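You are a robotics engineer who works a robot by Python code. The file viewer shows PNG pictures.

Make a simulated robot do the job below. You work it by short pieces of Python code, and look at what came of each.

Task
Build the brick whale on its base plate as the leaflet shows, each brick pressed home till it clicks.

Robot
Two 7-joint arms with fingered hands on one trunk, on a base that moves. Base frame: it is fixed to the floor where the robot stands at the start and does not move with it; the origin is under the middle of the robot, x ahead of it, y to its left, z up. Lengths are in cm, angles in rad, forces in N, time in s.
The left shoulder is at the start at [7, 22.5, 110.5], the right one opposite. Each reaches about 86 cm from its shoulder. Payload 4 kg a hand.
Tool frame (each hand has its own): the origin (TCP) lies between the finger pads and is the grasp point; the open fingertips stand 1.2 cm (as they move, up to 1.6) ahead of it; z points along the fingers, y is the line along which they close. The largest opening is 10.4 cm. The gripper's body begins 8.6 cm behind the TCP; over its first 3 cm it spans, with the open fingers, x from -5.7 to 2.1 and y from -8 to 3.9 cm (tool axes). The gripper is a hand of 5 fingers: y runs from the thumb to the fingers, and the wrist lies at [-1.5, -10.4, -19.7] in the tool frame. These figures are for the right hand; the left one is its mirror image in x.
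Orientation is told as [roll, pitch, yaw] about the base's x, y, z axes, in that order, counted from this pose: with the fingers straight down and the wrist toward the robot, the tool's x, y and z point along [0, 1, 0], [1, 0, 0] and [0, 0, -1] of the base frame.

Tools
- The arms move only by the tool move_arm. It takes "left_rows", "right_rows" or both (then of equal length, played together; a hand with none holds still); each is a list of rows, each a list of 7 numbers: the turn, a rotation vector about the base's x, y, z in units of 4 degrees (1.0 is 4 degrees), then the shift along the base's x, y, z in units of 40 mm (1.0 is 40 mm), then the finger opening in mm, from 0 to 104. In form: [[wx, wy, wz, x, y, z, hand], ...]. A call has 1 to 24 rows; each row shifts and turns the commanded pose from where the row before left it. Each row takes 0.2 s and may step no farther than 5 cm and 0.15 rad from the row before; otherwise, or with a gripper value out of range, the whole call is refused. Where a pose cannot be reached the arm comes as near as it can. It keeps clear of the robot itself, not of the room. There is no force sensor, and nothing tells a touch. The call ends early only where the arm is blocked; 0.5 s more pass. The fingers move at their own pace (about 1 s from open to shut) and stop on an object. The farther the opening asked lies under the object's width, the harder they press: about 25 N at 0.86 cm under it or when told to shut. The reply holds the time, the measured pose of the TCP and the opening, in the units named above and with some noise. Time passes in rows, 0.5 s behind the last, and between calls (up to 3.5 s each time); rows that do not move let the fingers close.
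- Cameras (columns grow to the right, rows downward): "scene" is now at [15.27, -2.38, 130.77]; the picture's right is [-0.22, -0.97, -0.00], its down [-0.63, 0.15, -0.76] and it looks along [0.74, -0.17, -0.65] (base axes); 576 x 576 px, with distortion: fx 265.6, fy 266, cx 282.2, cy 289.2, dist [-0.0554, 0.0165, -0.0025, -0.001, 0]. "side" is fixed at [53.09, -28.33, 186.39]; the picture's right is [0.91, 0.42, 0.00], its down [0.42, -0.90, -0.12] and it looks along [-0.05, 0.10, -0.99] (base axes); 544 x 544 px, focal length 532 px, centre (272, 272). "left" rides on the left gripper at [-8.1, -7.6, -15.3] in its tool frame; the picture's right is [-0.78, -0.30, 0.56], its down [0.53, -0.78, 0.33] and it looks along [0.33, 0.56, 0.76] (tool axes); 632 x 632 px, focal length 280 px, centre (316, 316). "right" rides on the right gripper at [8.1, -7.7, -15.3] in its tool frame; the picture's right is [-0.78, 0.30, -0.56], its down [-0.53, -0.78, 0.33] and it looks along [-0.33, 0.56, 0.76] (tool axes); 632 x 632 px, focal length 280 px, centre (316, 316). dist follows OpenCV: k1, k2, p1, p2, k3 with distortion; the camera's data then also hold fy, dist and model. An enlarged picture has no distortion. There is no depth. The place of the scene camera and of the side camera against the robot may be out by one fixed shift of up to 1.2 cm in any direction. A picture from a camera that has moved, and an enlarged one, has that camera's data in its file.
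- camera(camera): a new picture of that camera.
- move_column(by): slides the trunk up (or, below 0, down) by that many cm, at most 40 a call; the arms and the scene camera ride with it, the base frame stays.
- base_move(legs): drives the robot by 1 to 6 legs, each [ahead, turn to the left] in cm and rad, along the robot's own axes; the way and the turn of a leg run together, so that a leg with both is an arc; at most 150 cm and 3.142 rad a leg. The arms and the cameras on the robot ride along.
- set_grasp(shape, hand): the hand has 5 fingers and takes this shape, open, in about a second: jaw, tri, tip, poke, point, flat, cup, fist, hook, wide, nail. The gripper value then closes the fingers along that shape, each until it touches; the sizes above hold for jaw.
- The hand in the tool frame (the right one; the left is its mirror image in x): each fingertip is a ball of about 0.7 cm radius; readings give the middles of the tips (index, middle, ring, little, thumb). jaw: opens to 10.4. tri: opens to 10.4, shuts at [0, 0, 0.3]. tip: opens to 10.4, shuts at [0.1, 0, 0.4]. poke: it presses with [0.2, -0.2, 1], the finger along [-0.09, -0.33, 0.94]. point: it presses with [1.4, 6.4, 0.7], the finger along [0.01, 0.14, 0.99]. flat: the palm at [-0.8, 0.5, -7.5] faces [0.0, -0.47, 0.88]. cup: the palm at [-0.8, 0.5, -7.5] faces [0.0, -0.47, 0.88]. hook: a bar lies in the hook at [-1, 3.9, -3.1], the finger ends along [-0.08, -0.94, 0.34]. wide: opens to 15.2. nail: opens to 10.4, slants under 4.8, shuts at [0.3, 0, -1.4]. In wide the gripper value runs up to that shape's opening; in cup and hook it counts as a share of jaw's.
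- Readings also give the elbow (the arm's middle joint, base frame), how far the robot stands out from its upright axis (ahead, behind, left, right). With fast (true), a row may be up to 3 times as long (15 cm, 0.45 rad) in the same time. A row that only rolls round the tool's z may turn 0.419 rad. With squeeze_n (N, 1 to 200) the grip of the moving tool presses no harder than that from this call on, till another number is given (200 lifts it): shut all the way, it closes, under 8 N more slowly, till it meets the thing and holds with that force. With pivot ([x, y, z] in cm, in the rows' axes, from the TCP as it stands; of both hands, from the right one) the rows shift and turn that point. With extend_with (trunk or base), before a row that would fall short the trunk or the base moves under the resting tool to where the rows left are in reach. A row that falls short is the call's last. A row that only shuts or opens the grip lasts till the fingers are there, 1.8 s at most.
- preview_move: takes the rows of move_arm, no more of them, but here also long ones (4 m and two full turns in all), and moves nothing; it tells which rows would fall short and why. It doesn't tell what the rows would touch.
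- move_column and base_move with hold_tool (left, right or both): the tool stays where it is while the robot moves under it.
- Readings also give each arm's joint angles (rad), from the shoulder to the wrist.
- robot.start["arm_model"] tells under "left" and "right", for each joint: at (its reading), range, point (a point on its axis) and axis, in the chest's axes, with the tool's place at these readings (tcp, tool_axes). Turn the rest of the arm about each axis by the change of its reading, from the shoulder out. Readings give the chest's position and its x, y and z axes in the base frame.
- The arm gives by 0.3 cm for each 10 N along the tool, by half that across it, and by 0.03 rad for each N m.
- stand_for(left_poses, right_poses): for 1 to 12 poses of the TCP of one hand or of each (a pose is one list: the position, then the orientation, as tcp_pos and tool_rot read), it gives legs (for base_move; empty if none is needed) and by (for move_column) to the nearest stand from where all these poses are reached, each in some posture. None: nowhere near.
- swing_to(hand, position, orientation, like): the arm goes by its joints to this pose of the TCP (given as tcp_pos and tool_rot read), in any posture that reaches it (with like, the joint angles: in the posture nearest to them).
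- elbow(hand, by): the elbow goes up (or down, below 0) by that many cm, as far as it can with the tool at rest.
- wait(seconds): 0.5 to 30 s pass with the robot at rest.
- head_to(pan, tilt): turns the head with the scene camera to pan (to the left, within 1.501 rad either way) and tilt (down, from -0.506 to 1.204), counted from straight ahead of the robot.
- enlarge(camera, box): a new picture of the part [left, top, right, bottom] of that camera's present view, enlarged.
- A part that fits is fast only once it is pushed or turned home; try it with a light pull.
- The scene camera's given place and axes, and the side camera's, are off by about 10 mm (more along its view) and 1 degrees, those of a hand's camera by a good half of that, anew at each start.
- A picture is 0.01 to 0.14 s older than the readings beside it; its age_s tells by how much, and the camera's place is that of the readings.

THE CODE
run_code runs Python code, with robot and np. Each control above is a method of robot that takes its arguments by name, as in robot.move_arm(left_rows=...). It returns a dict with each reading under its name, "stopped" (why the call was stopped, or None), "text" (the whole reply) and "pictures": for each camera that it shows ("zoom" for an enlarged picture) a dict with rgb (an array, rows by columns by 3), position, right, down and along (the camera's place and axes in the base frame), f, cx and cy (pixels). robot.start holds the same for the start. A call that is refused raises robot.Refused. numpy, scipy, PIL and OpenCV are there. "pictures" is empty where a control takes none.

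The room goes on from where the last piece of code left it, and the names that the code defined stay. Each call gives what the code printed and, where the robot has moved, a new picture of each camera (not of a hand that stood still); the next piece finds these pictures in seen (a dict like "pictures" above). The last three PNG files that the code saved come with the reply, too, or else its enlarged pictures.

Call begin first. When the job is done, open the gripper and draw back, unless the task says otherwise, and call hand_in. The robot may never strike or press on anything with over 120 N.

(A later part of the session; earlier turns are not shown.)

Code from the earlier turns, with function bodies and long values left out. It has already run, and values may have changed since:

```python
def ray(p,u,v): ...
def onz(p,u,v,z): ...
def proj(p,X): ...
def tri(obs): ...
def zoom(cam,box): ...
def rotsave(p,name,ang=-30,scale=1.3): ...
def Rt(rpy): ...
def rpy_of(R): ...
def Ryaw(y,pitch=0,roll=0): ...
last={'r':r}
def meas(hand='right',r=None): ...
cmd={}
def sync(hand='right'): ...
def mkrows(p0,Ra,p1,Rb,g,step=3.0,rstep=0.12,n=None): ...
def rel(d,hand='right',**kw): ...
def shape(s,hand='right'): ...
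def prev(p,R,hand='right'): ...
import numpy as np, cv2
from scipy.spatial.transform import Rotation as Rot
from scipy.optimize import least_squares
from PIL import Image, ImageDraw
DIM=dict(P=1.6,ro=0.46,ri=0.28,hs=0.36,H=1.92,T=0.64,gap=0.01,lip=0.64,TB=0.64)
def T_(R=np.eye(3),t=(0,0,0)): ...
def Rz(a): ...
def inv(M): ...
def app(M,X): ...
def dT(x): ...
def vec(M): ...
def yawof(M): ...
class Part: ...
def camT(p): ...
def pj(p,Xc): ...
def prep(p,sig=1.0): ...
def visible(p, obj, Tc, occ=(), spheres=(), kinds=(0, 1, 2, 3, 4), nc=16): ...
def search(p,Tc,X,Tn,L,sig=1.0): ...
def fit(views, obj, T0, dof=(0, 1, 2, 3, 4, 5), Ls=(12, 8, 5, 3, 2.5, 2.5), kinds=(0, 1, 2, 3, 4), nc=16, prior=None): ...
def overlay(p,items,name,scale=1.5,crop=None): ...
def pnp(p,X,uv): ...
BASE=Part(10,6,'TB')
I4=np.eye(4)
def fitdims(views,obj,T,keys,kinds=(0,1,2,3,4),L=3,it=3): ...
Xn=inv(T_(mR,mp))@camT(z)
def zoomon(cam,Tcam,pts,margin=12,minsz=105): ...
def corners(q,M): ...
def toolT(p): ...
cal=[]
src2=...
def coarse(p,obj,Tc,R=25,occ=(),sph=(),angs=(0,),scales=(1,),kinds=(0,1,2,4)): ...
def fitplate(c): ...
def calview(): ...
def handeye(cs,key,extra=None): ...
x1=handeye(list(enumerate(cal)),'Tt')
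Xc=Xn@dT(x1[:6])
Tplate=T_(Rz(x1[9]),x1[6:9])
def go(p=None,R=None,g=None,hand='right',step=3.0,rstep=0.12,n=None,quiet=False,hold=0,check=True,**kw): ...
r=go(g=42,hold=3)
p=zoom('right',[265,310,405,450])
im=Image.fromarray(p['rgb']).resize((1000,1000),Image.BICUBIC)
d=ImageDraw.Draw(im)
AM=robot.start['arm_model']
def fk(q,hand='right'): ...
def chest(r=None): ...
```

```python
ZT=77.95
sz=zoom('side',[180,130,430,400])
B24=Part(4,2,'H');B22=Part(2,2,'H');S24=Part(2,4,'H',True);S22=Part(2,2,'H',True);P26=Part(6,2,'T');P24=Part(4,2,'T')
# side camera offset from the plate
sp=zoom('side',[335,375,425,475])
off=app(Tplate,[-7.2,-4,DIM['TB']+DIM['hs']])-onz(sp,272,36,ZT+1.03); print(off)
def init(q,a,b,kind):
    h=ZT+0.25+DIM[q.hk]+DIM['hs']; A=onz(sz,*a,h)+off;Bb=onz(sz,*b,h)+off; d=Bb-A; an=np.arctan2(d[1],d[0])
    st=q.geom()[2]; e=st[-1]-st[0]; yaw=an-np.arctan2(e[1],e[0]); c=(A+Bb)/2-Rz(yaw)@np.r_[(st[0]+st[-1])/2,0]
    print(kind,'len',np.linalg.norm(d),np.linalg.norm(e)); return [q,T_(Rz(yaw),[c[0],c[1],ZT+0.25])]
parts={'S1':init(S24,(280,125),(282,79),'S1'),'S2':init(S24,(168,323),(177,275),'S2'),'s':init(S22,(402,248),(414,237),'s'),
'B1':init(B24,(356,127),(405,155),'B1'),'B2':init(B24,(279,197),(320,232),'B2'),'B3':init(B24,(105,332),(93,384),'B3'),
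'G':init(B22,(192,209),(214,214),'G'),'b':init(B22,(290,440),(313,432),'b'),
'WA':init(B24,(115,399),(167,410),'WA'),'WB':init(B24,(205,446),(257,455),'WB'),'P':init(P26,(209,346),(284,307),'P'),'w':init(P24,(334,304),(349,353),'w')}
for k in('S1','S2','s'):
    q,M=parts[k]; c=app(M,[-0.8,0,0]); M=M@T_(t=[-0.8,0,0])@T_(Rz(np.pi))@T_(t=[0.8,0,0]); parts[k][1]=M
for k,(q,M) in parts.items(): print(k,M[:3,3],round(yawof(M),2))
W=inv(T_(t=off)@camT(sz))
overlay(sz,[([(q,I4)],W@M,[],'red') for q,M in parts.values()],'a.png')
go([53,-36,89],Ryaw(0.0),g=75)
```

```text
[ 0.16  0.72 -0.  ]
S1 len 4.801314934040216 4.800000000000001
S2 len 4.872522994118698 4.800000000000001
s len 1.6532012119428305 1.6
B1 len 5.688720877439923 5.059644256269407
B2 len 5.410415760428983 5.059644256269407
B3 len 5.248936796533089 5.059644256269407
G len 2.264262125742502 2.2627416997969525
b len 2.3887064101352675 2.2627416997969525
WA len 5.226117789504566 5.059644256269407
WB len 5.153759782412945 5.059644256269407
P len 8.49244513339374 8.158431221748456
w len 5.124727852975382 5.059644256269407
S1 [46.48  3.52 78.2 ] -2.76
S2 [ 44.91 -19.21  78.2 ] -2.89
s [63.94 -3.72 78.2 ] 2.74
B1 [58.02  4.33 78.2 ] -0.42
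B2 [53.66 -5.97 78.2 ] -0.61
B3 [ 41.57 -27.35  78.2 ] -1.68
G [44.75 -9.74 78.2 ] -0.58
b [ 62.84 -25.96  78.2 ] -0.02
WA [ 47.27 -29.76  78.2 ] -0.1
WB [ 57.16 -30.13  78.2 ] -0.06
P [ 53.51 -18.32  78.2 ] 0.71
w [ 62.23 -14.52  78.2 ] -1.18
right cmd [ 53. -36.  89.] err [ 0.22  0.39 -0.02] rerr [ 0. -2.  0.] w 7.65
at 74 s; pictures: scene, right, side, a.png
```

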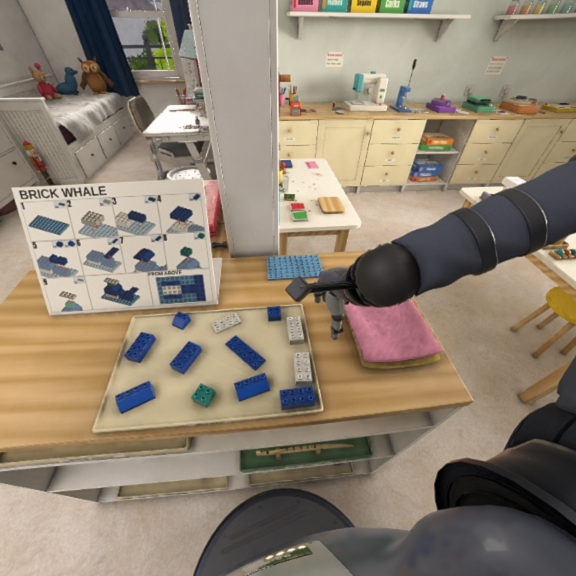

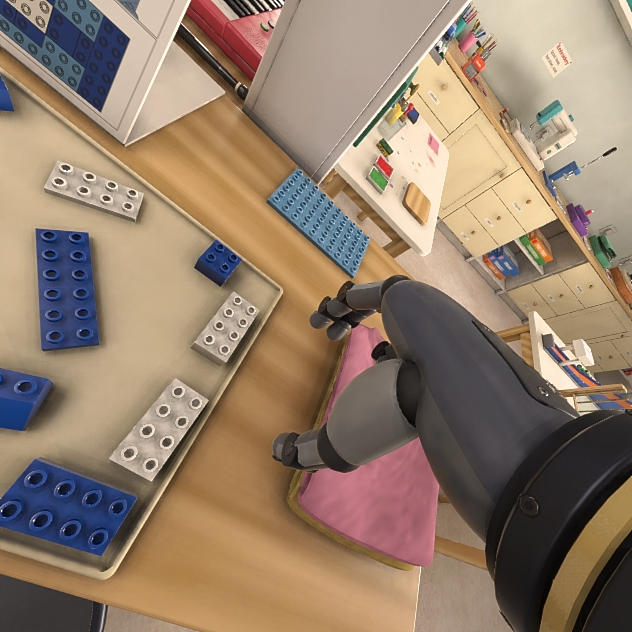

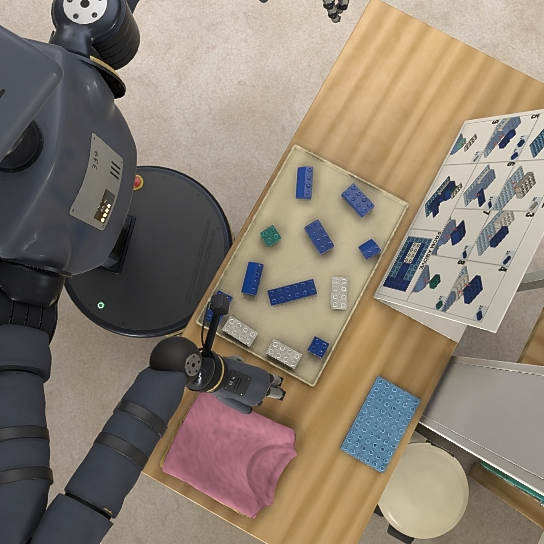

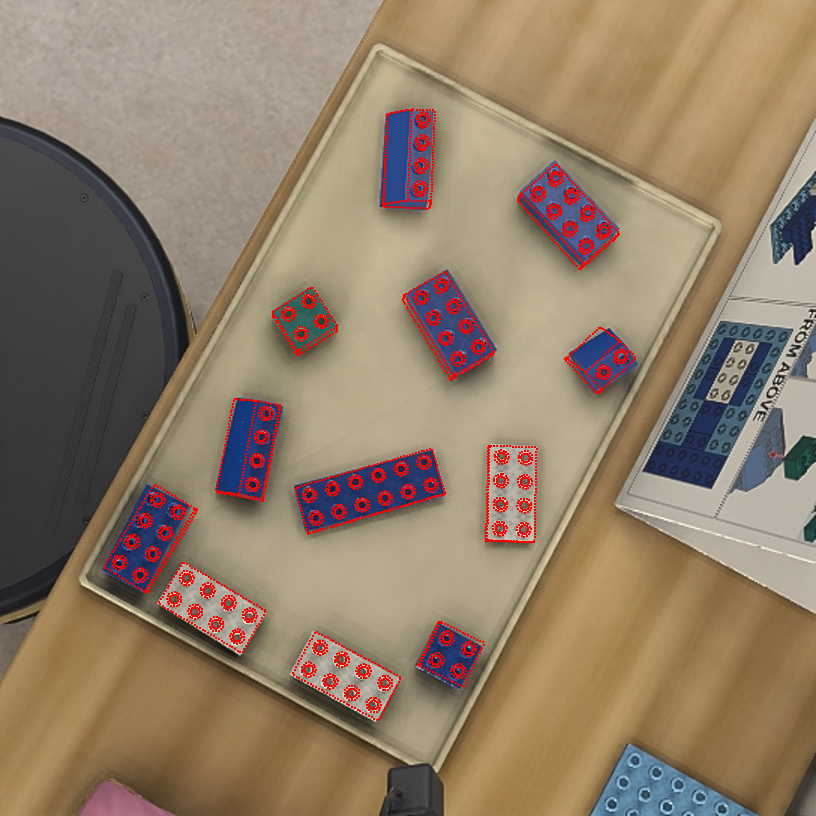

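```python
W=inv(T_(t=off)@camT(sz))
for k,(q,M) in parts.items():
    M2,info=fit([(sz,W,[],[])],[(q,I4)],M,dof=(0,1,5),Ls=(4,3,2,2),nc=10); parts[k][1]=M2; print(k,M2[:3,3],round(yawof(M2),3),info)
def lookpart(k,name=None,R=30,free=True):
    q,M=parts[k]; mp,mR=meas(); p=zoomon('right',T_(mR,mp)@Xc,corners(q,M),margin=14); W=inv(toolT(p)@Xc)
    occ=[(q2,M2) for k2,(q2,M2) in parts.items() if k2!=k]
    sph=[(app(toolT(p),f),0.9) for f in last['r']['right_fingertips']]
    Tc=coarse(p,[(q,I4)],W@M,R=R,angs=(-0.04,0,0.04),scales=(0.98,1,1.02))
    M2,info=fit([(p,W,occ,sph)],[(q,I4)],inv(W)@Tc,Ls=(7,5,4,3,2.5,2.5))
    e=Rot.from_matrix(M2[:3,:3]).as_euler('xyz'); print(k,M2[:3,3],np.round(e,3).tolist(),info)
    if name: overlay(p,[([(q,I4)],W@M2,[],'red')],name,scale=1.2)
    return p,W,M2
res_={}
for k in ['WA','WB','b','P','w','B3']:
    res_[k]=lookpart(k,{'WA':'a.png','P':'b.png','b':'c.png'}.get(k))
D0=dict(DIM)
for k,keys in (('WB',['H','hs','gap']),('WA',['H','hs','gap']),('w',['T','hs','gap']),('P',['T','hs','gap'])):
    p,W,M=res_[k]; fitdims([(p,W,[],[])],[(parts[k][0],I4)],M,keys,L=5,it=2); DIM.update(D0)
```

```text
S1 [46.39  3.37 78.2 ] -2.785 {'n': 246, 'inl': 0.85, 'rms': 0.34}
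S2 [ 45.   -19.17  78.2 ] -2.937 {'n': 274, 'inl': 0.93, 'rms': 0.42}
s [64.15 -3.7  78.2 ] 2.556 {'n': 150, 'inl': 0.86, 'rms': 0.39}
B1 [57.96  4.53 78.2 ] -0.405 {'n': 346, 'inl': 0.79, 'rms': 0.36}
B2 [53.82 -5.78 78.2 ] -0.602 {'n': 327, 'inl': 0.8, 'rms': 0.42}
B3 [ 41.37 -27.49  78.2 ] -1.611 {'n': 301, 'inl': 0.83, 'rms': 0.44}
G [44.71 -9.76 78.2 ] -0.585 {'n': 197, 'inl': 0.83, 'rms': 0.45}
b [ 62.77 -26.17  78.2 ] -0.072 {'n': 173, 'inl': 0.92, 'rms': 0.47}
WA [ 47.31 -29.85  78.2 ] -0.126 {'n': 252, 'inl': 0.91, 'rms': 0.5}
WB [ 57.08 -30.24  78.2 ] -0.073 {'n': 252, 'inl': 0.89, 'rms': 0.47}
P [ 53.5  -18.33  78.2 ] 0.687 {'n': 417, 'inl': 0.95, 'rms': 0.42}
w [ 62.26 -14.5   78.2 ] -1.194 {'n': 307, 'inl': 0.91, 'rms': 0.45}
WA [ 47.68 -30.01  78.34] [-0.006, 0.0, -0.117] {'n': 348, 'inl': 0.96, 'rms': 0.32}
WB [ 57.37 -30.3   78.27] [-0.004, -0.002, -0.062] {'n': 423, 'inl': 0.93, 'rms': 0.33}
b [ 63.1  -26.21  78.1 ] [0.003, -0.004, -0.055] {'n': 245, 'inl': 0.96, 'rms': 0.32}
P [ 53.71 -18.57  78.35] [0.003, 0.004, 0.695] {'n': 588, 'inl': 0.93, 'rms': 0.37}
w [ 62.34 -14.66  78.28] [-0.001, 0.002, -1.188] {'n': 451, 'inl': 0.91, 'rms': 0.33}
B3 [ 41.76 -27.73  78.33] [-0.021, -0.011, -1.599] {'n': 383, 'inl': 0.87, 'rms': 0.42}
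{'H': 1.895, 'hs': 0.414, 'gap': 0.024}
{'H': 1.896, 'hs': 0.413, 'gap': 0.024}
{'H': 0.974, 'hs': 0.89, 'gap': -0.04}
{'H': 5.263, 'hs': 0.9, 'gap': -0.041}
{'T': 0.623, 'hs': 0.415, 'gap': 0.025}
{'T': 0.619, 'hs': 0.415, 'gap': 0.024}
{'T': 0.568, 'hs': 0.423, 'gap': 0.019}
{'T': 0.567, 'hs': 0.423, 'gap': 0.019}
at 74 s; pictures: a.png, c.png, b.png
```

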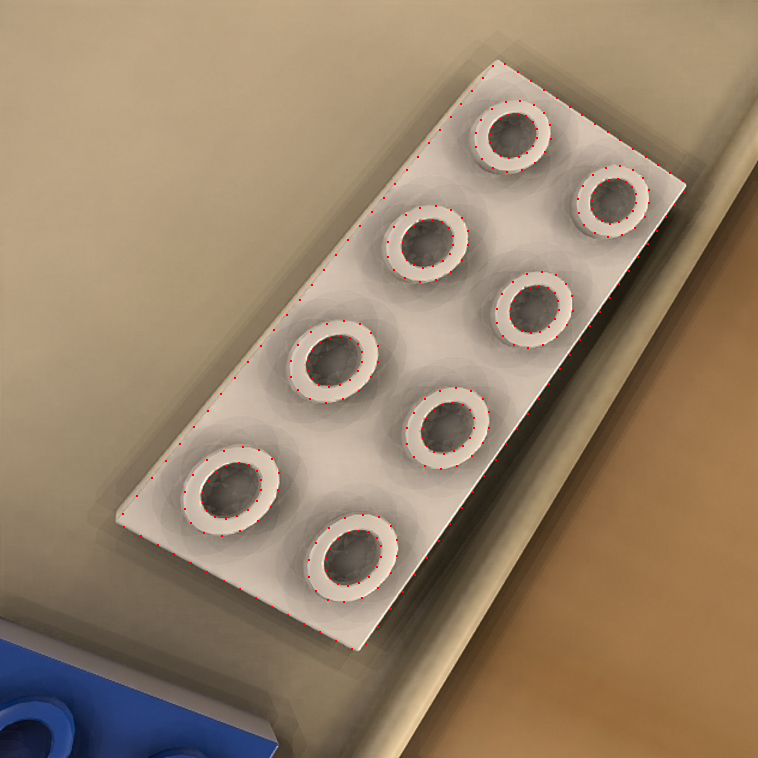

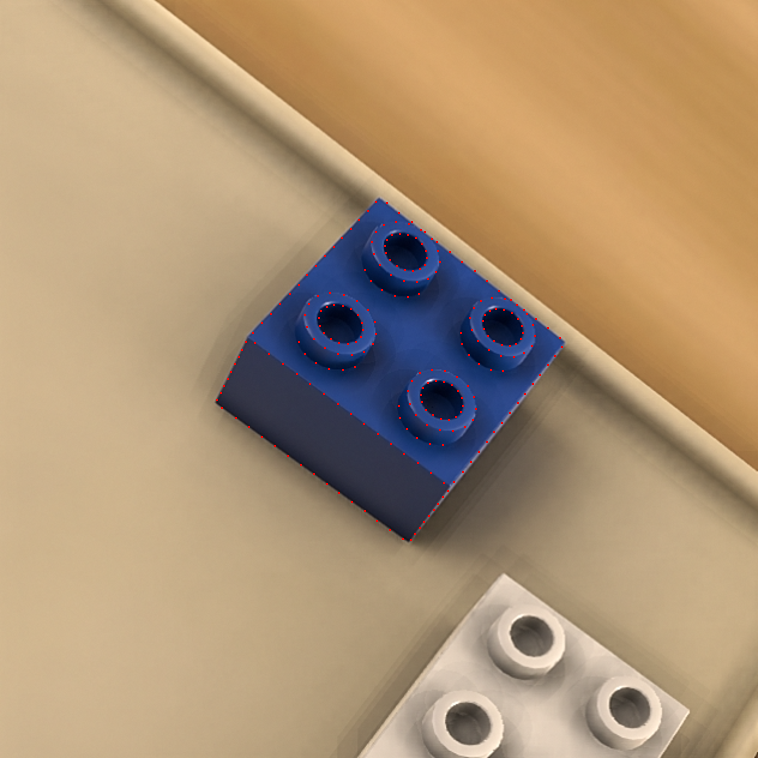

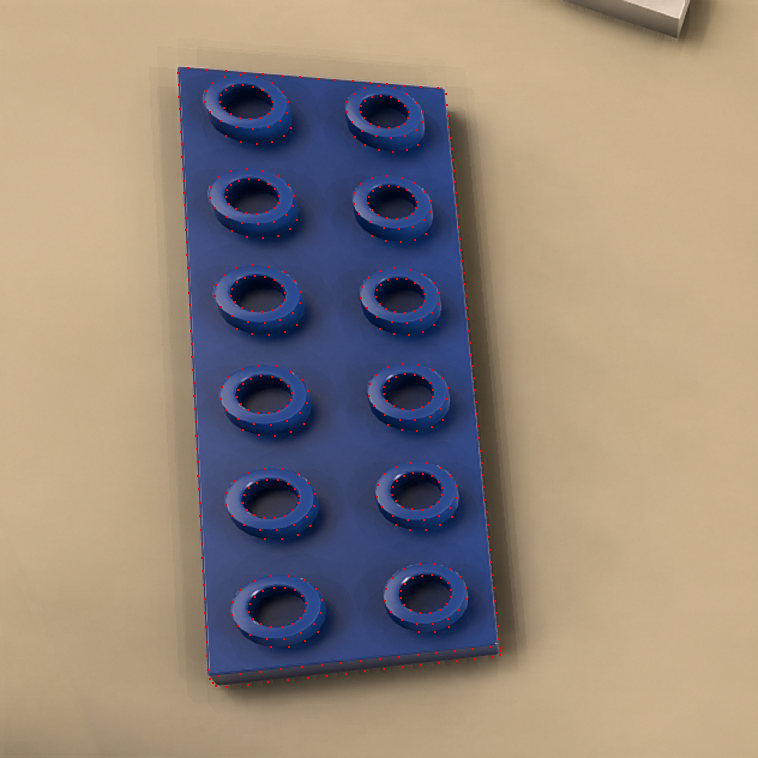

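```python
DIM.update(hs=0.42,gap=0.02,T=0.62,TB=0.62,H=1.91)
for k,(p,W,M) in res_.items(): parts[k][1]=T_(Rz(yawof(M)),[M[0,3],M[1,3],78.3])
RG=np.array(AM['right']['range'])
def ik(Tt,q0,hand='right',C=None,w=0.02):
    C=chest() if C is None else C; Tl=inv(C)@Tt; rg=np.array(AM[hand]['range'])
    def res(q):
        M=fk(q,hand)[0]; return np.r_[M[:3,3]-Tl[:3,3],20*Rot.from_matrix(M[:3,:3]@Tl[:3,:3].T).as_rotvec(),w*((q-rg.mean(1))/(rg[:,1]-rg[:,0])*2)**3*10]
    o=least_squares(res,np.clip(q0,rg[:,0]+1e-3,rg[:,1]-1e-3),bounds=(rg[:,0],rg[:,1]),max_nfev=80)
    q=o.x; return q,np.linalg.norm(res(q)[:6]),app(C,fk(q,hand)[1][3]),np.min(np.minimum(q-rg[:,0],rg[:,1]-q))
rng=np.random.default_rng(1)
def sols(Tt,n=14,hand='right',C=None):
    out=[]
    for i in range(n):
        q,e,el,m=ik(Tt,rng.uniform(RG[:,0],RG[:,1]),hand,C)
        if e<0.2 and not any(np.linalg.norm(q-o)<0.4 for o in out): out.append(q); print('  q',q,'elbow',el,'margin',round(m,2))
    return out
print(last['r']['right_joint angles'])
for pos,yaw in (([78.9,-31.4,80.2],1.5),([78.9,-31.4,88],1.5),([80,-32,80.2],-0.07),([47.7,-30,80],1.45),([57,-30,80],-0.06)):
    print(pos,yaw); sols(T_(Ryaw(yaw),pos))
pr=zoom('right',[190,230,300,370])
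```

```text
[-0.827, 2.157, 0.653, 2.506, 0.894, -1.18, 1.827]
[78.9, -31.4, 80.2] 1.5
  q [ 1.33  0.55 -1.4   0.74 -1.12  1.21  1.86] elbow [ 50.32 -51.29 104.06] margin 0.7
  q [ 1.19  0.5  -0.98  0.74  1.67 -1.34 -1.24] elbow [ 49.73 -50.25 100.7 ] margin 0.67
  q [ 1.55 -0.12  2.02  0.74  1.86  1.49  1.14] elbow [ 51.36 -32.82 108.95] margin 0.28
  q [ 1.45 -0.15  1.74  0.74 -1.02 -1.59 -1.96] elbow [ 50.91 -32.08 106.39] margin 0.25
[78.9, -31.4, 88] 1.5
  q [ 1.48  0.6  -1.47  0.82 -1.07  1.27  1.96] elbow [ 50.49 -52.61 108.36] margin 0.73
  q [ 1.67 -0.17  1.94  0.82 -1.28 -1.62 -1.96] elbow [ 50.91 -31.43 113.06] margin 0.23
  q [ 1.71 -0.15  2.08  0.82  1.73  1.56  1.17] elbow [ 50.97 -32.06 114.41] margin 0.25
  q [ 1.33  0.56 -1.08  0.82  1.76 -1.4  -1.13] elbow [ 50.32 -51.74 104.79] margin 0.6
[80, -32, 80.2] -0.07
  q [ 1.18  0.67 -1.28  1.38  0.72 -1.19  1.05] elbow [ 47.94 -55.13 100.97] margin 0.81
  q [ 1.48  0.68 -1.75  1.38 -2.23  1.02 -1.91] elbow [ 49.4  -55.14 107.74] margin 0.64
  q [ 1.9  -0.39  2.55  1.38  1.67  0.32  2.18] elbow [ 46.57 -24.48 119.2 ] margin 0.01
[47.7, -30, 80] 1.45
  q [-0.9   2.4   0.26  2.28 -2.34  0.01 -2.49] elbow [ 43.88 -58.88 124.48] margin 0.16
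  q [ 0.71  1.18 -1.01  2.28  1.36 -0.94 -0.31] elbow [ 35.01 -68.79 100.62] margin 0.24
  q [ 0.26  0.92 -0.44  2.28 -1.87  1.29  2.73] elbow [ 31.32 -65.4   91.25] margin 0.24
[57, -30, 80] -0.06
  q [-1.15  2.53  0.66  2.26  0.71 -1.13  2.2 ] elbow [ 48.45 -53.89 120.51] margin 0.0
  q [-1.15  2.54  0.65  2.26 -2.43  1.13 -0.94] elbow [ 48.45 -53.88 120.51] margin 0.0
  q [ 1.2   0.9  -1.57  2.26  0.57 -1.54  1.66] elbow [ 44.33 -61.71 102.75] margin 0.25
  q [ 0.13 -0.05 -0.16  2.26  2.86  1.78 -2.88] elbow [ 25.26 -38.18  78.26] margin 0.0
  q [ 1.44  0.88 -1.83  2.26 -2.52  1.45 -1.35] elbow [ 45.86 -61.01 107.19] margin 0.25
  q [ 0.53  0.71 -0.79  2.26  0.31 -1.77  1.18] elbow [ 37.52 -58.58  88.93] margin 0.24
at 74 s; pictures: 121_zoom.png
```

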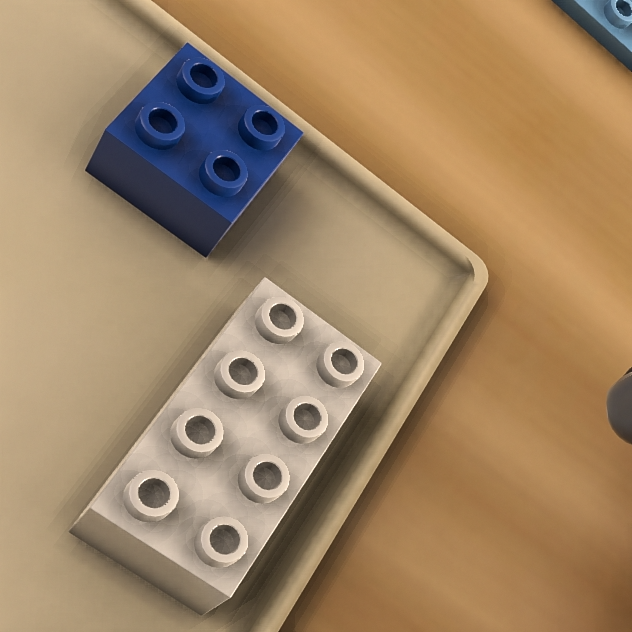

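```python
def calpic(p):
    T=toolT(p)@Xc; q=dict(p); q.update(position=T[:3,3],right=T[:3,0],down=T[:3,1],along=T[:3,2]); return q
a=calpic(pr)
go([60,-36,92],Ryaw(0.0))
for i in range(3):
    r=robot.elbow(hand='right',by=-10); last['r']=r; print(r['right_joint angles'],r['right_elbow'],r['right_tcp_pos'],r['stopped'])
    if r['right_elbow'][2]<112: break
mp,mR=meas(); pr2=zoomon('right',T_(mR,mp)@Xc,np.array([[66,-34,79],[55,-28,80],[55,-34,79],[65,-25,79]]))
```

```text
right cmd [ 60. -36.  92.] err [0.09 0.07 0.07] rerr [0. 0. 0.] w 7.65
[-1.129, 2.037, 1.124, 2.274, 1.038, -1.286, 1.457] [39.91, -66.57, 116.53] [60.22, -36.01, 92.21] None
[-1.127, 2.037, 1.121, 2.276, 1.038, -1.285, 1.459] [39.81, -66.59, 116.74] [60.18, -35.99, 92.18] None
[-1.127, 2.037, 1.121, 2.276, 1.038, -1.285, 1.459] [40.04, -66.87, 116.53] [60.18, -35.98, 92.18] None
at 78 s; pictures: scene, right, side, 127_zoom.png
```

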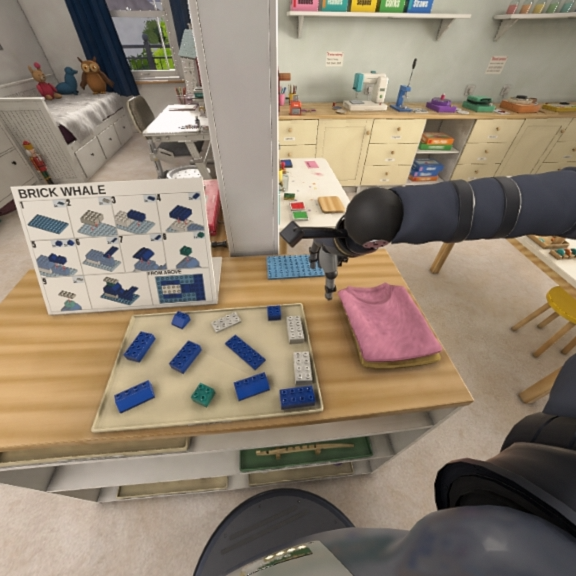

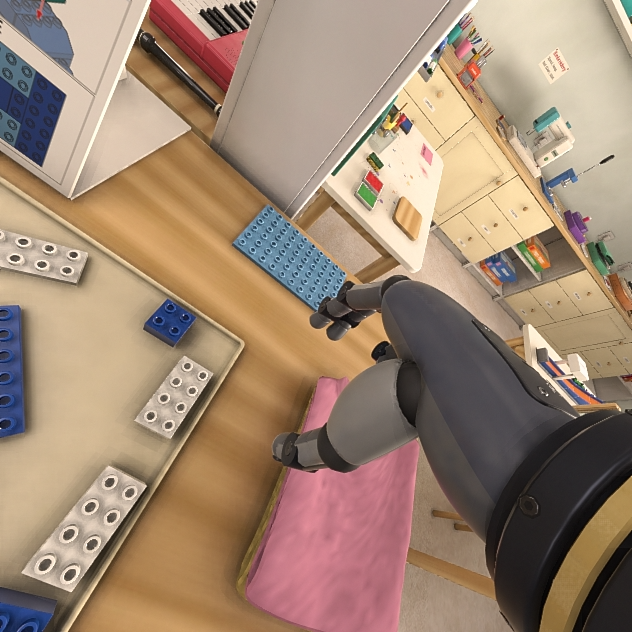

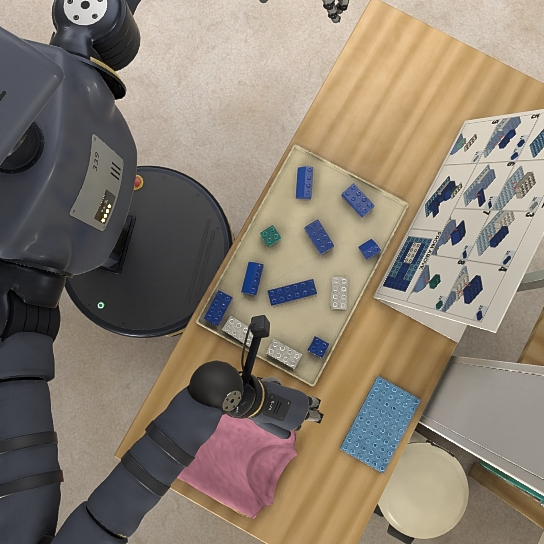

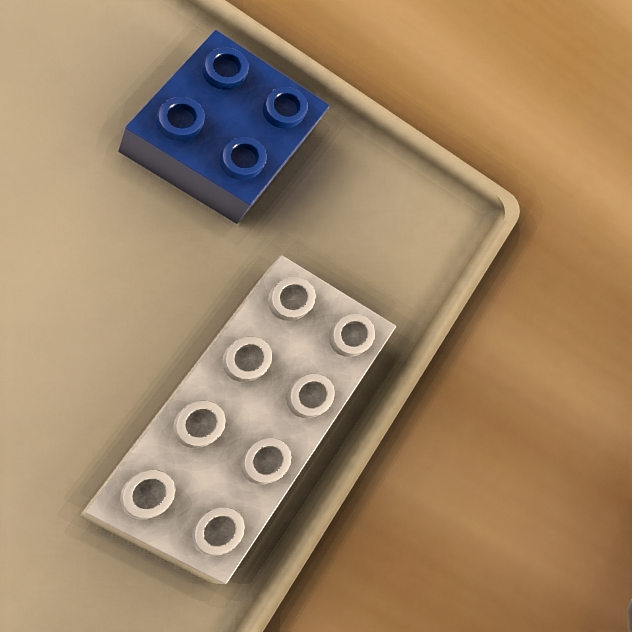

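```python
b=calpic(pr2)
print('rim corner',tri([(a,480,270),(b,510,207)]))
print('WB corner',tri([(a,381,364),(b,396,326)]), app(parts['WB'][1],[3.18,-1.58,1.91]))
for uv in [(510,207),(400,385),(252,630)]: print(onz(b,*uv,79.1))
go([58,-42,100],Ryaw(0.0))
q,e,el,m=ik(T_(Ryaw(0),[58,-42,100]),np.array([1.2,0.9,-1.3,2.26,0.8,-1.4,1.3])); print(q,e,el,m)
q0=np.array(last['r']['right_joint angles'])
for t in np.linspace(0,1,6): 
    M,pts=fk(q0+t*(q-q0)); print(app(chest(),M[:3,3]),app(chest(),pts[3]))
r=robot.swing_to(hand='right',position=[58,-42,100],orientation=[0,0,0],like=[float(x) for x in q]); last['r']=r; sync('right')
print(r['right_joint angles'],r['right_elbow'],r['right_tcp_pos'],r['right_tool_rot'],r['stopped'])
```

```text
rim corner (array([ 65.07, -33.29,  78.95]), [0.06, 0.06])
WB corner (array([ 60.38, -31.99,  80.26]), [0.04, 0.04]) [ 60.45 -32.07  80.21]
[ 65.01 -33.21  79.1 ]
[ 59.48 -32.94  79.1 ]
[ 53.51 -32.72  79.1 ]
right cmd [ 58. -42. 100.] err [-0.09  0.08  0.16] rerr [ 2. -2.  0.] w 7.65
[ 1.75  1.34 -1.42  2.31  1.23 -1.52  1.14] 0.0021793068088769014 [ 34.49 -70.78 112.68] 0.20644121543203475
[ 58.   -42.09 100.13] [ 32.88 -70.87 117.36]
[ 57.63 -47.58 100.48] [ 28.74 -72.64 116.34]
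[ 57.05 -49.34  99.54] [ 27.07 -73.49 113.28]
[ 57.09 -47.58  98.59] [ 28.33 -73.27 110.46]
[ 57.52 -44.24  98.7 ] [ 31.5  -72.19 109.96]
[ 58. -42. 100.] [ 34.49 -70.78 112.68]
[1.501, 1.342, -1.189, 2.318, 1.187, -1.545, 1.126] [34.69, -70.81, 112.2] [57.87, -42.08, 99.98] [0.002, 0.004, 0.0] None
at 84 s; pictures: scene, right, side
```

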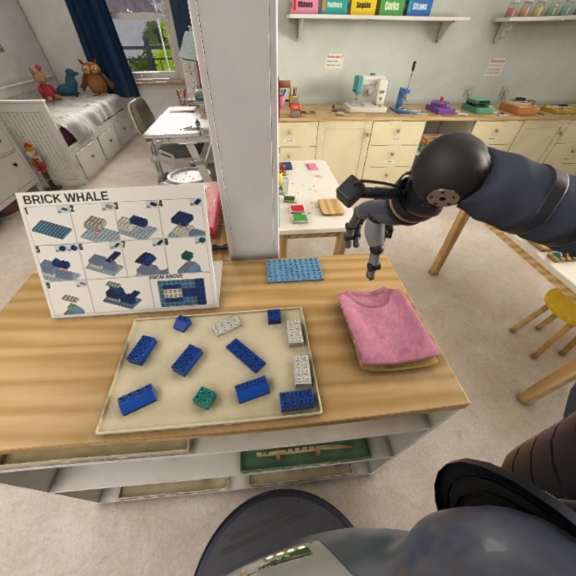

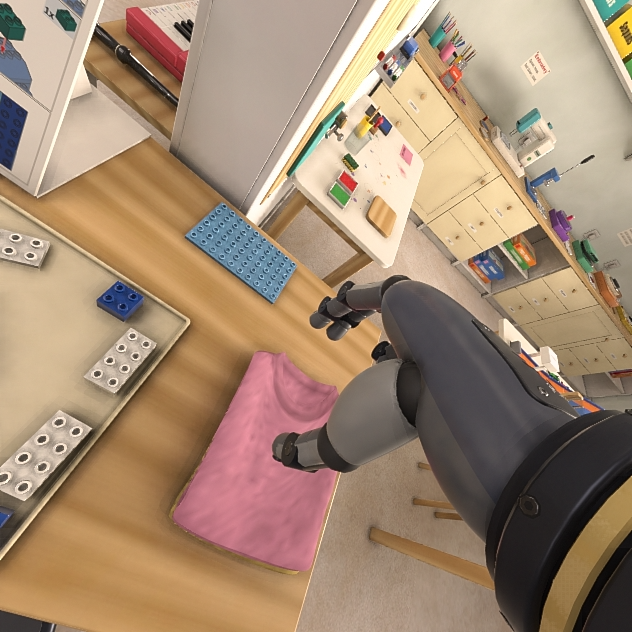

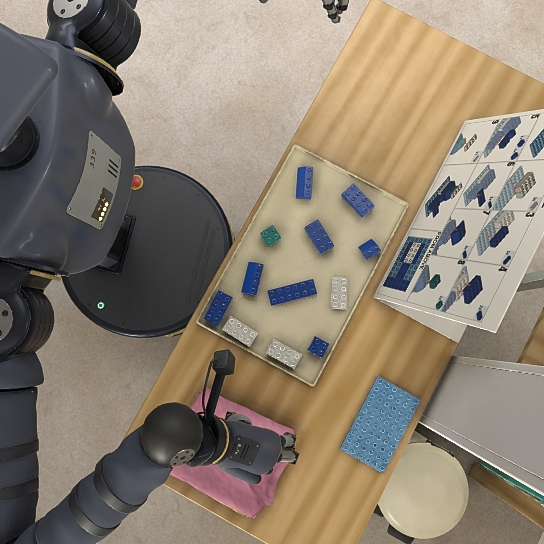

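```python
def setcmd(Tdes,Tnow,**kw):
    c=cmd['right']; return go(c['p']+Tdes[:3,3]-Tnow[:3,3], Tdes[:3,:3]@Tnow[:3,:3].T@c['R'],**kw)
def nearyaw(y,want,per=np.pi): return y+per*np.round((want-y)/per)
def hoverpart(k,axis,want,g,dz=5.0):
    # axis: part axis (0/1) along which the fingers close
    M=parts[k][1]; y=nearyaw(yawof(M)+axis*np.pi/2,want)
    go([M[0,3],M[1,3],78.3+1.9+dz],Ryaw(y),g=g); return y
go([52,-30,90],Ryaw(0.7))
y=hoverpart('WA',1,1.5,44)
print(last['r']['right_joint angles'],last['r']['right_elbow'])
p,W,M=lookpart('WA','a.png')
```

```text
right cmd [ 52. -30.  90.] err [ 0.34  0.15 -0.07] rerr [ 4. -6. -0.] w 7.65
right cmd [ 47.68 -30.01  85.2 ] err [ 0.1   0.18 -0.07] rerr [ 6. -3. -2.] w 4.36
[1.176, 1.255, -1.353, 2.323, 1.529, -0.904, -0.257] [36.6, -69.09, 106.08]
WA [ 47.77 -29.89  78.34] [0.003, -0.008, -0.124] {'n': 416, 'inl': 0.88, 'rms': 0.33}
at 88 s; pictures: scene, right, side, a.png
```

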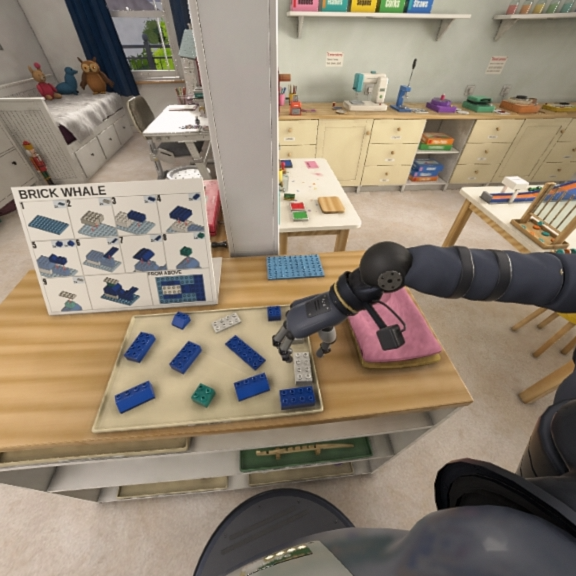

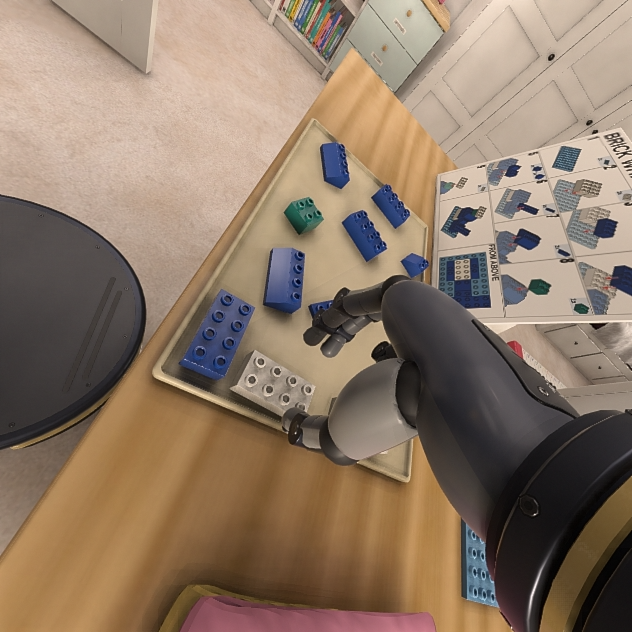

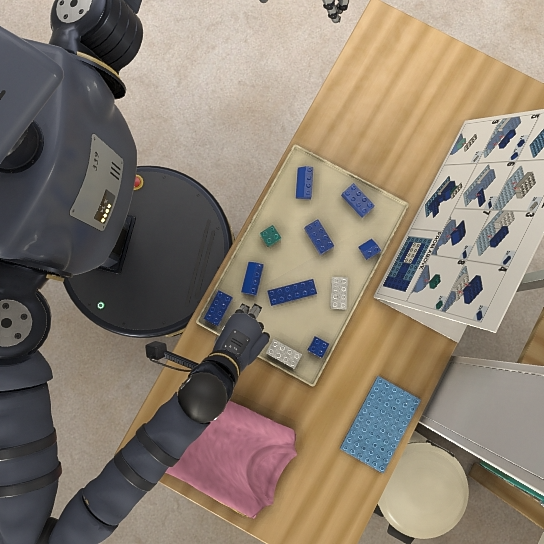

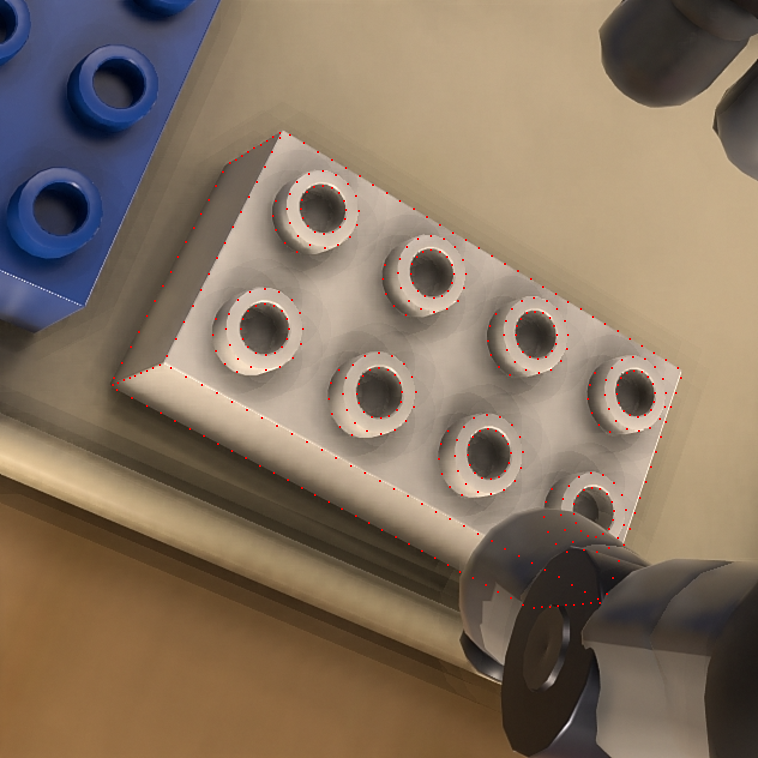

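```python
def graspT(M,y,ztcp,off=(0,0)):
    c=app(M,[off[0],off[1],0]); return T_(Ryaw(y),[c[0],c[1],ztcp])
y=nearyaw(yawof(M)+np.pi/2,1.5); parts['WA'][1]=T_(Rz(yawof(M)),M[:3,3])
setcmd(graspT(M,y,M[2,3]+2.3),toolT(p),step=1.5)
p,W,M=lookpart('WA','a.png')
print('brick in tool',vec(inv(toolT(p))@M)[:3], last['r']['right_fingertips'])
```

```text
right cmd [ 47.69 -29.99  80.67] err [0.16 0.46 0.94] rerr [ 24. -15.   3.] w 4.42
WA [ 47.81 -30.06  78.81] [-0.022, 0.009, -0.091] {'n': 451, 'inl': 0.22, 'rms': 0.58}
brick in tool [-0.01 -0.68  2.67] [[0.74, 2.87, 0.48], [-0.94, 2.6, 0.1], [-2.47, -0.72, -5.58], [-3.72, -0.84, -6.17], [0.02, -3.06, 0.26]]
at 89 s; pictures: scene, right, side, a.png
```

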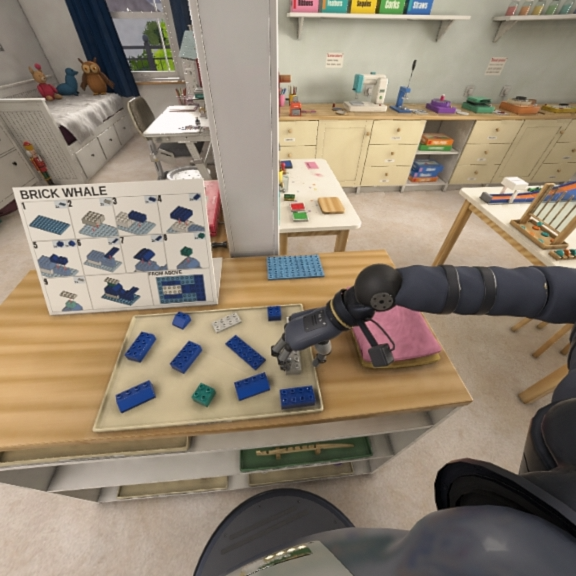

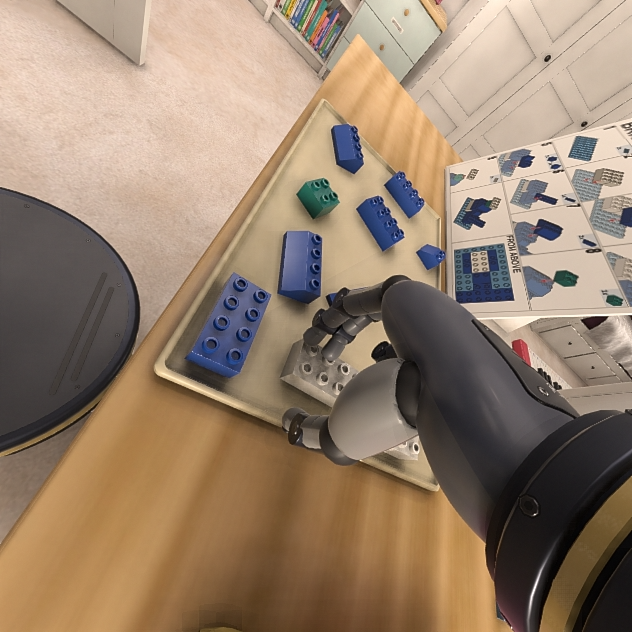

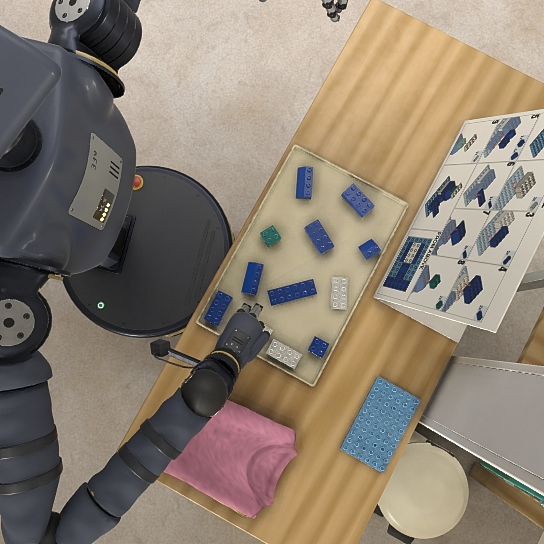

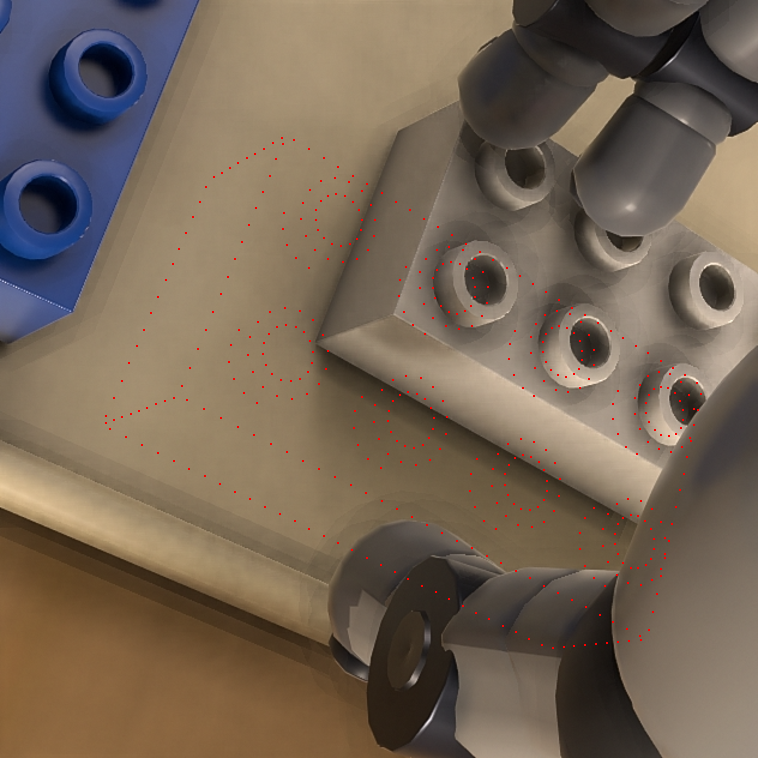

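```python
print(last['r']['text'])
r=rel([0,0,1.5],step=0.5); print(r['right_joint angles'],r['right_elbow'],r['chest position'])
r=rel([0,0,3.0],step=1.0); print(r['right_joint angles'],r['right_elbow'],r['chest position'])
z_=zoom('right',[200,300,380,480])
```

```text
clock: 89.2
left_tcp_pos: [35.96, 20.65, 107.26]
left_tool_rot: [0.0, 0.0, 0.193]
left_width: 10.39
left_shape: jaw
left_fingertips: [[-0.65, 5.81, 0.22], [1.03, 5.91, 0.37], [2.82, 6.0, 0.0], [4.33, 5.69, -1.91], [-0.11, -5.83, 0.22]]
left_joint angles: [1.929, 1.648, -1.199, 2.361, 1.646, -1.614, 0.721]
left_elbow: [3.81, 35.2, 110.92]
right_tcp_pos: [47.85, -29.53, 81.61]
right_tool_rot: [-0.01, -0.024, 1.453]
right_width: 4.42
right_shape: tri
right_fingertips: [[0.74, 2.87, 0.48], [-0.94, 2.6, 0.1], [-2.47, -0.72, -5.58], [-3.72, -0.84, -6.17], [0.02, -3.06, 0.26]]
right_joint angles: [1.084, 1.237, -1.396, 2.292, 1.422, -0.805, -0.278]
right_elbow: [36.38, -69.2, 105.14]
right joints allow a turn about the tool's z of: [0.698, -3.316]
trunk travel left (down, up): [-60.0, 34.0]
robot x, y, heading: [8.32, -20.5, 0.188]
stands out: [43.6, 27.0, 62.5, 59.8]
chest position: [8.15, -20.55, 110.6]
chest axes: [[0.9815, 0.1916, 0.0012], [-0.1916, 0.9815, -0.0008], [-0.0013, 0.0006, 1.0]]
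head pan, tilt: [-0.351, 0.799]
right cmd [ 47.69 -29.99  82.17] err [-0.02  0.17  0.02] rerr [ 6. -4.  1.] w 4.44
[1.105, 1.241, -1.381, 2.3, 1.45, -0.846, -0.267] [36.56, -69.29, 105.58] [8.27, -20.67, 110.52]
right cmd [ 47.69 -29.99  85.17] err [ 0.18  0.06 -0.03] rerr [ 6. -4.  1.] w 4.44
[1.183, 1.257, -1.368, 2.323, 1.524, -0.894, -0.255] [36.44, -69.4, 106.51] [8.22, -20.54, 110.64]
at 91 s; pictures: scene, right, side, 146_zoom.png
```

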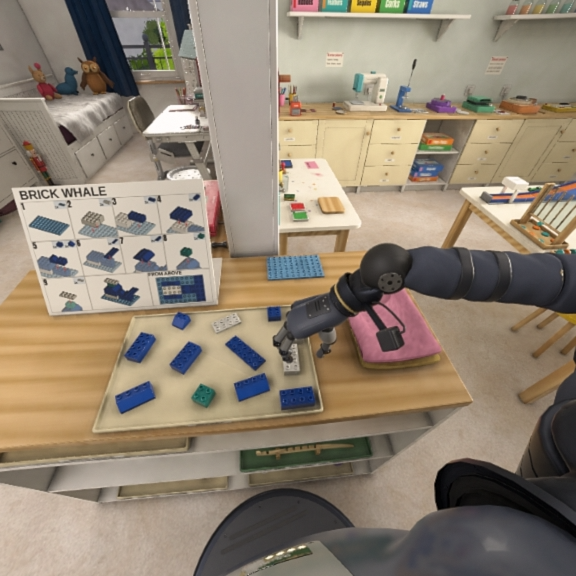

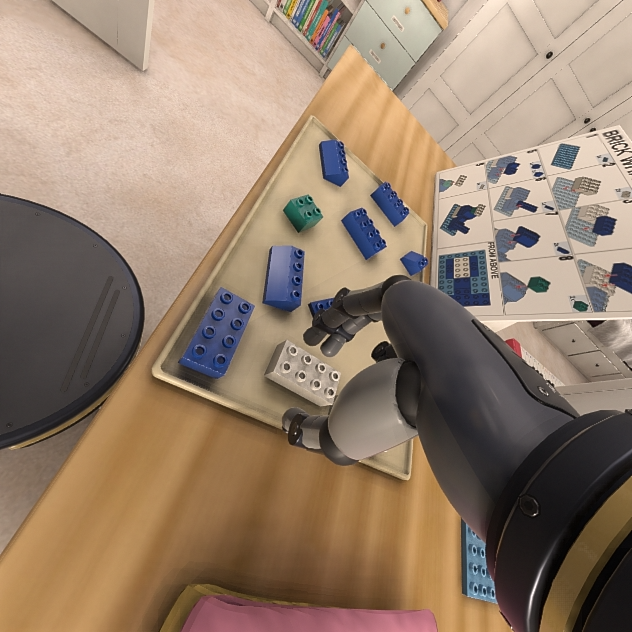

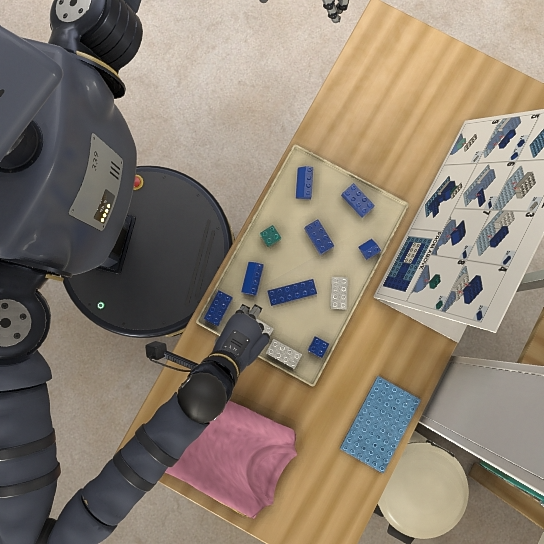

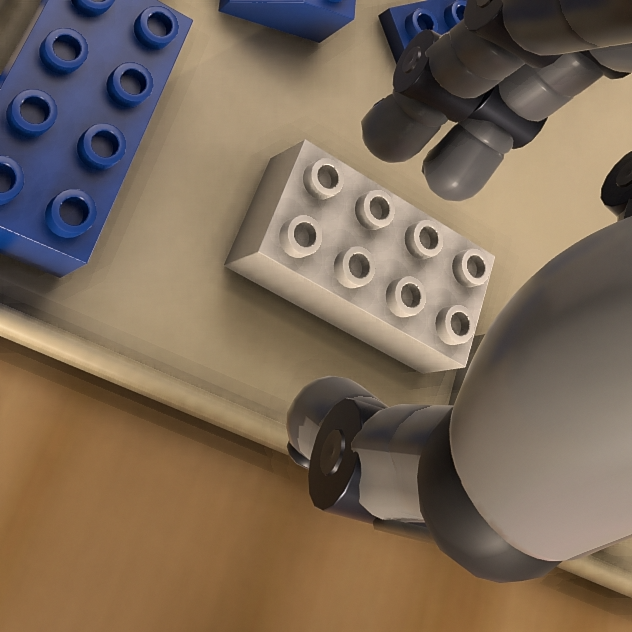

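```python
cp=calpic(z_); A=onz(cp,301,234,80.63); Bb=onz(cp,473,267,80.63); print(A,Bb)
M=parts['WA'][1].copy(); M[:2,3]=((A+Bb)/2)[:2]; parts['WA'][1]=M
p,W,M=lookpart('WA')
parts['WA'][1]=T_(Rz(yawof(M)),M[:3,3])
y=nearyaw(yawof(M)+np.pi/2,1.5)
setcmd(graspT(M,y,M[2,3]+5.5),toolT(p),step=1.0)
p,W,M=lookpart('WA')
setcmd(graspT(M,y,M[2,3]+3.8),toolT(p),step=0.8)
p,W,M=lookpart('WA','a.png')
print('brick in tool',vec(inv(toolT(p))@M)[:3], last['r']['right_fingertips'])
```

```text
[ 47.66 -28.25  80.63] [ 52.67 -27.16  80.63]
WA [ 50.18 -27.73  78.46] [0.003, -0.002, -0.102] {'n': 468, 'inl': 0.92, 'rms': 0.32}
right cmd [ 50.09 -27.91  84.  ] err [0.02 0.1  0.15] rerr [ 5. -4.  0.] w 4.44
WA [ 50.24 -28.01  78.23] [0.002, -0.004, -0.101] {'n': 427, 'inl': 0.93, 'rms': 0.35}
right cmd [ 50.17 -28.06  82.09] err [-0.01  0.16  0.04] rerr [ 8. -0. -3.] w 4.44
WA [ 50.29 -27.95  78.31] [0.0, -0.005, -0.104] {'n': 457, 'inl': 0.87, 'rms': 0.41}
brick in tool [-0.01  0.08  3.8 ] [[0.74, 2.87, 0.48], [-0.85, 2.87, 0.47], [-2.47, -0.72, -5.58], [-3.72, -0.84, -6.17], [0.02, -3.06, 0.26]]
at 94 s; pictures: scene, right, side, a.png
```

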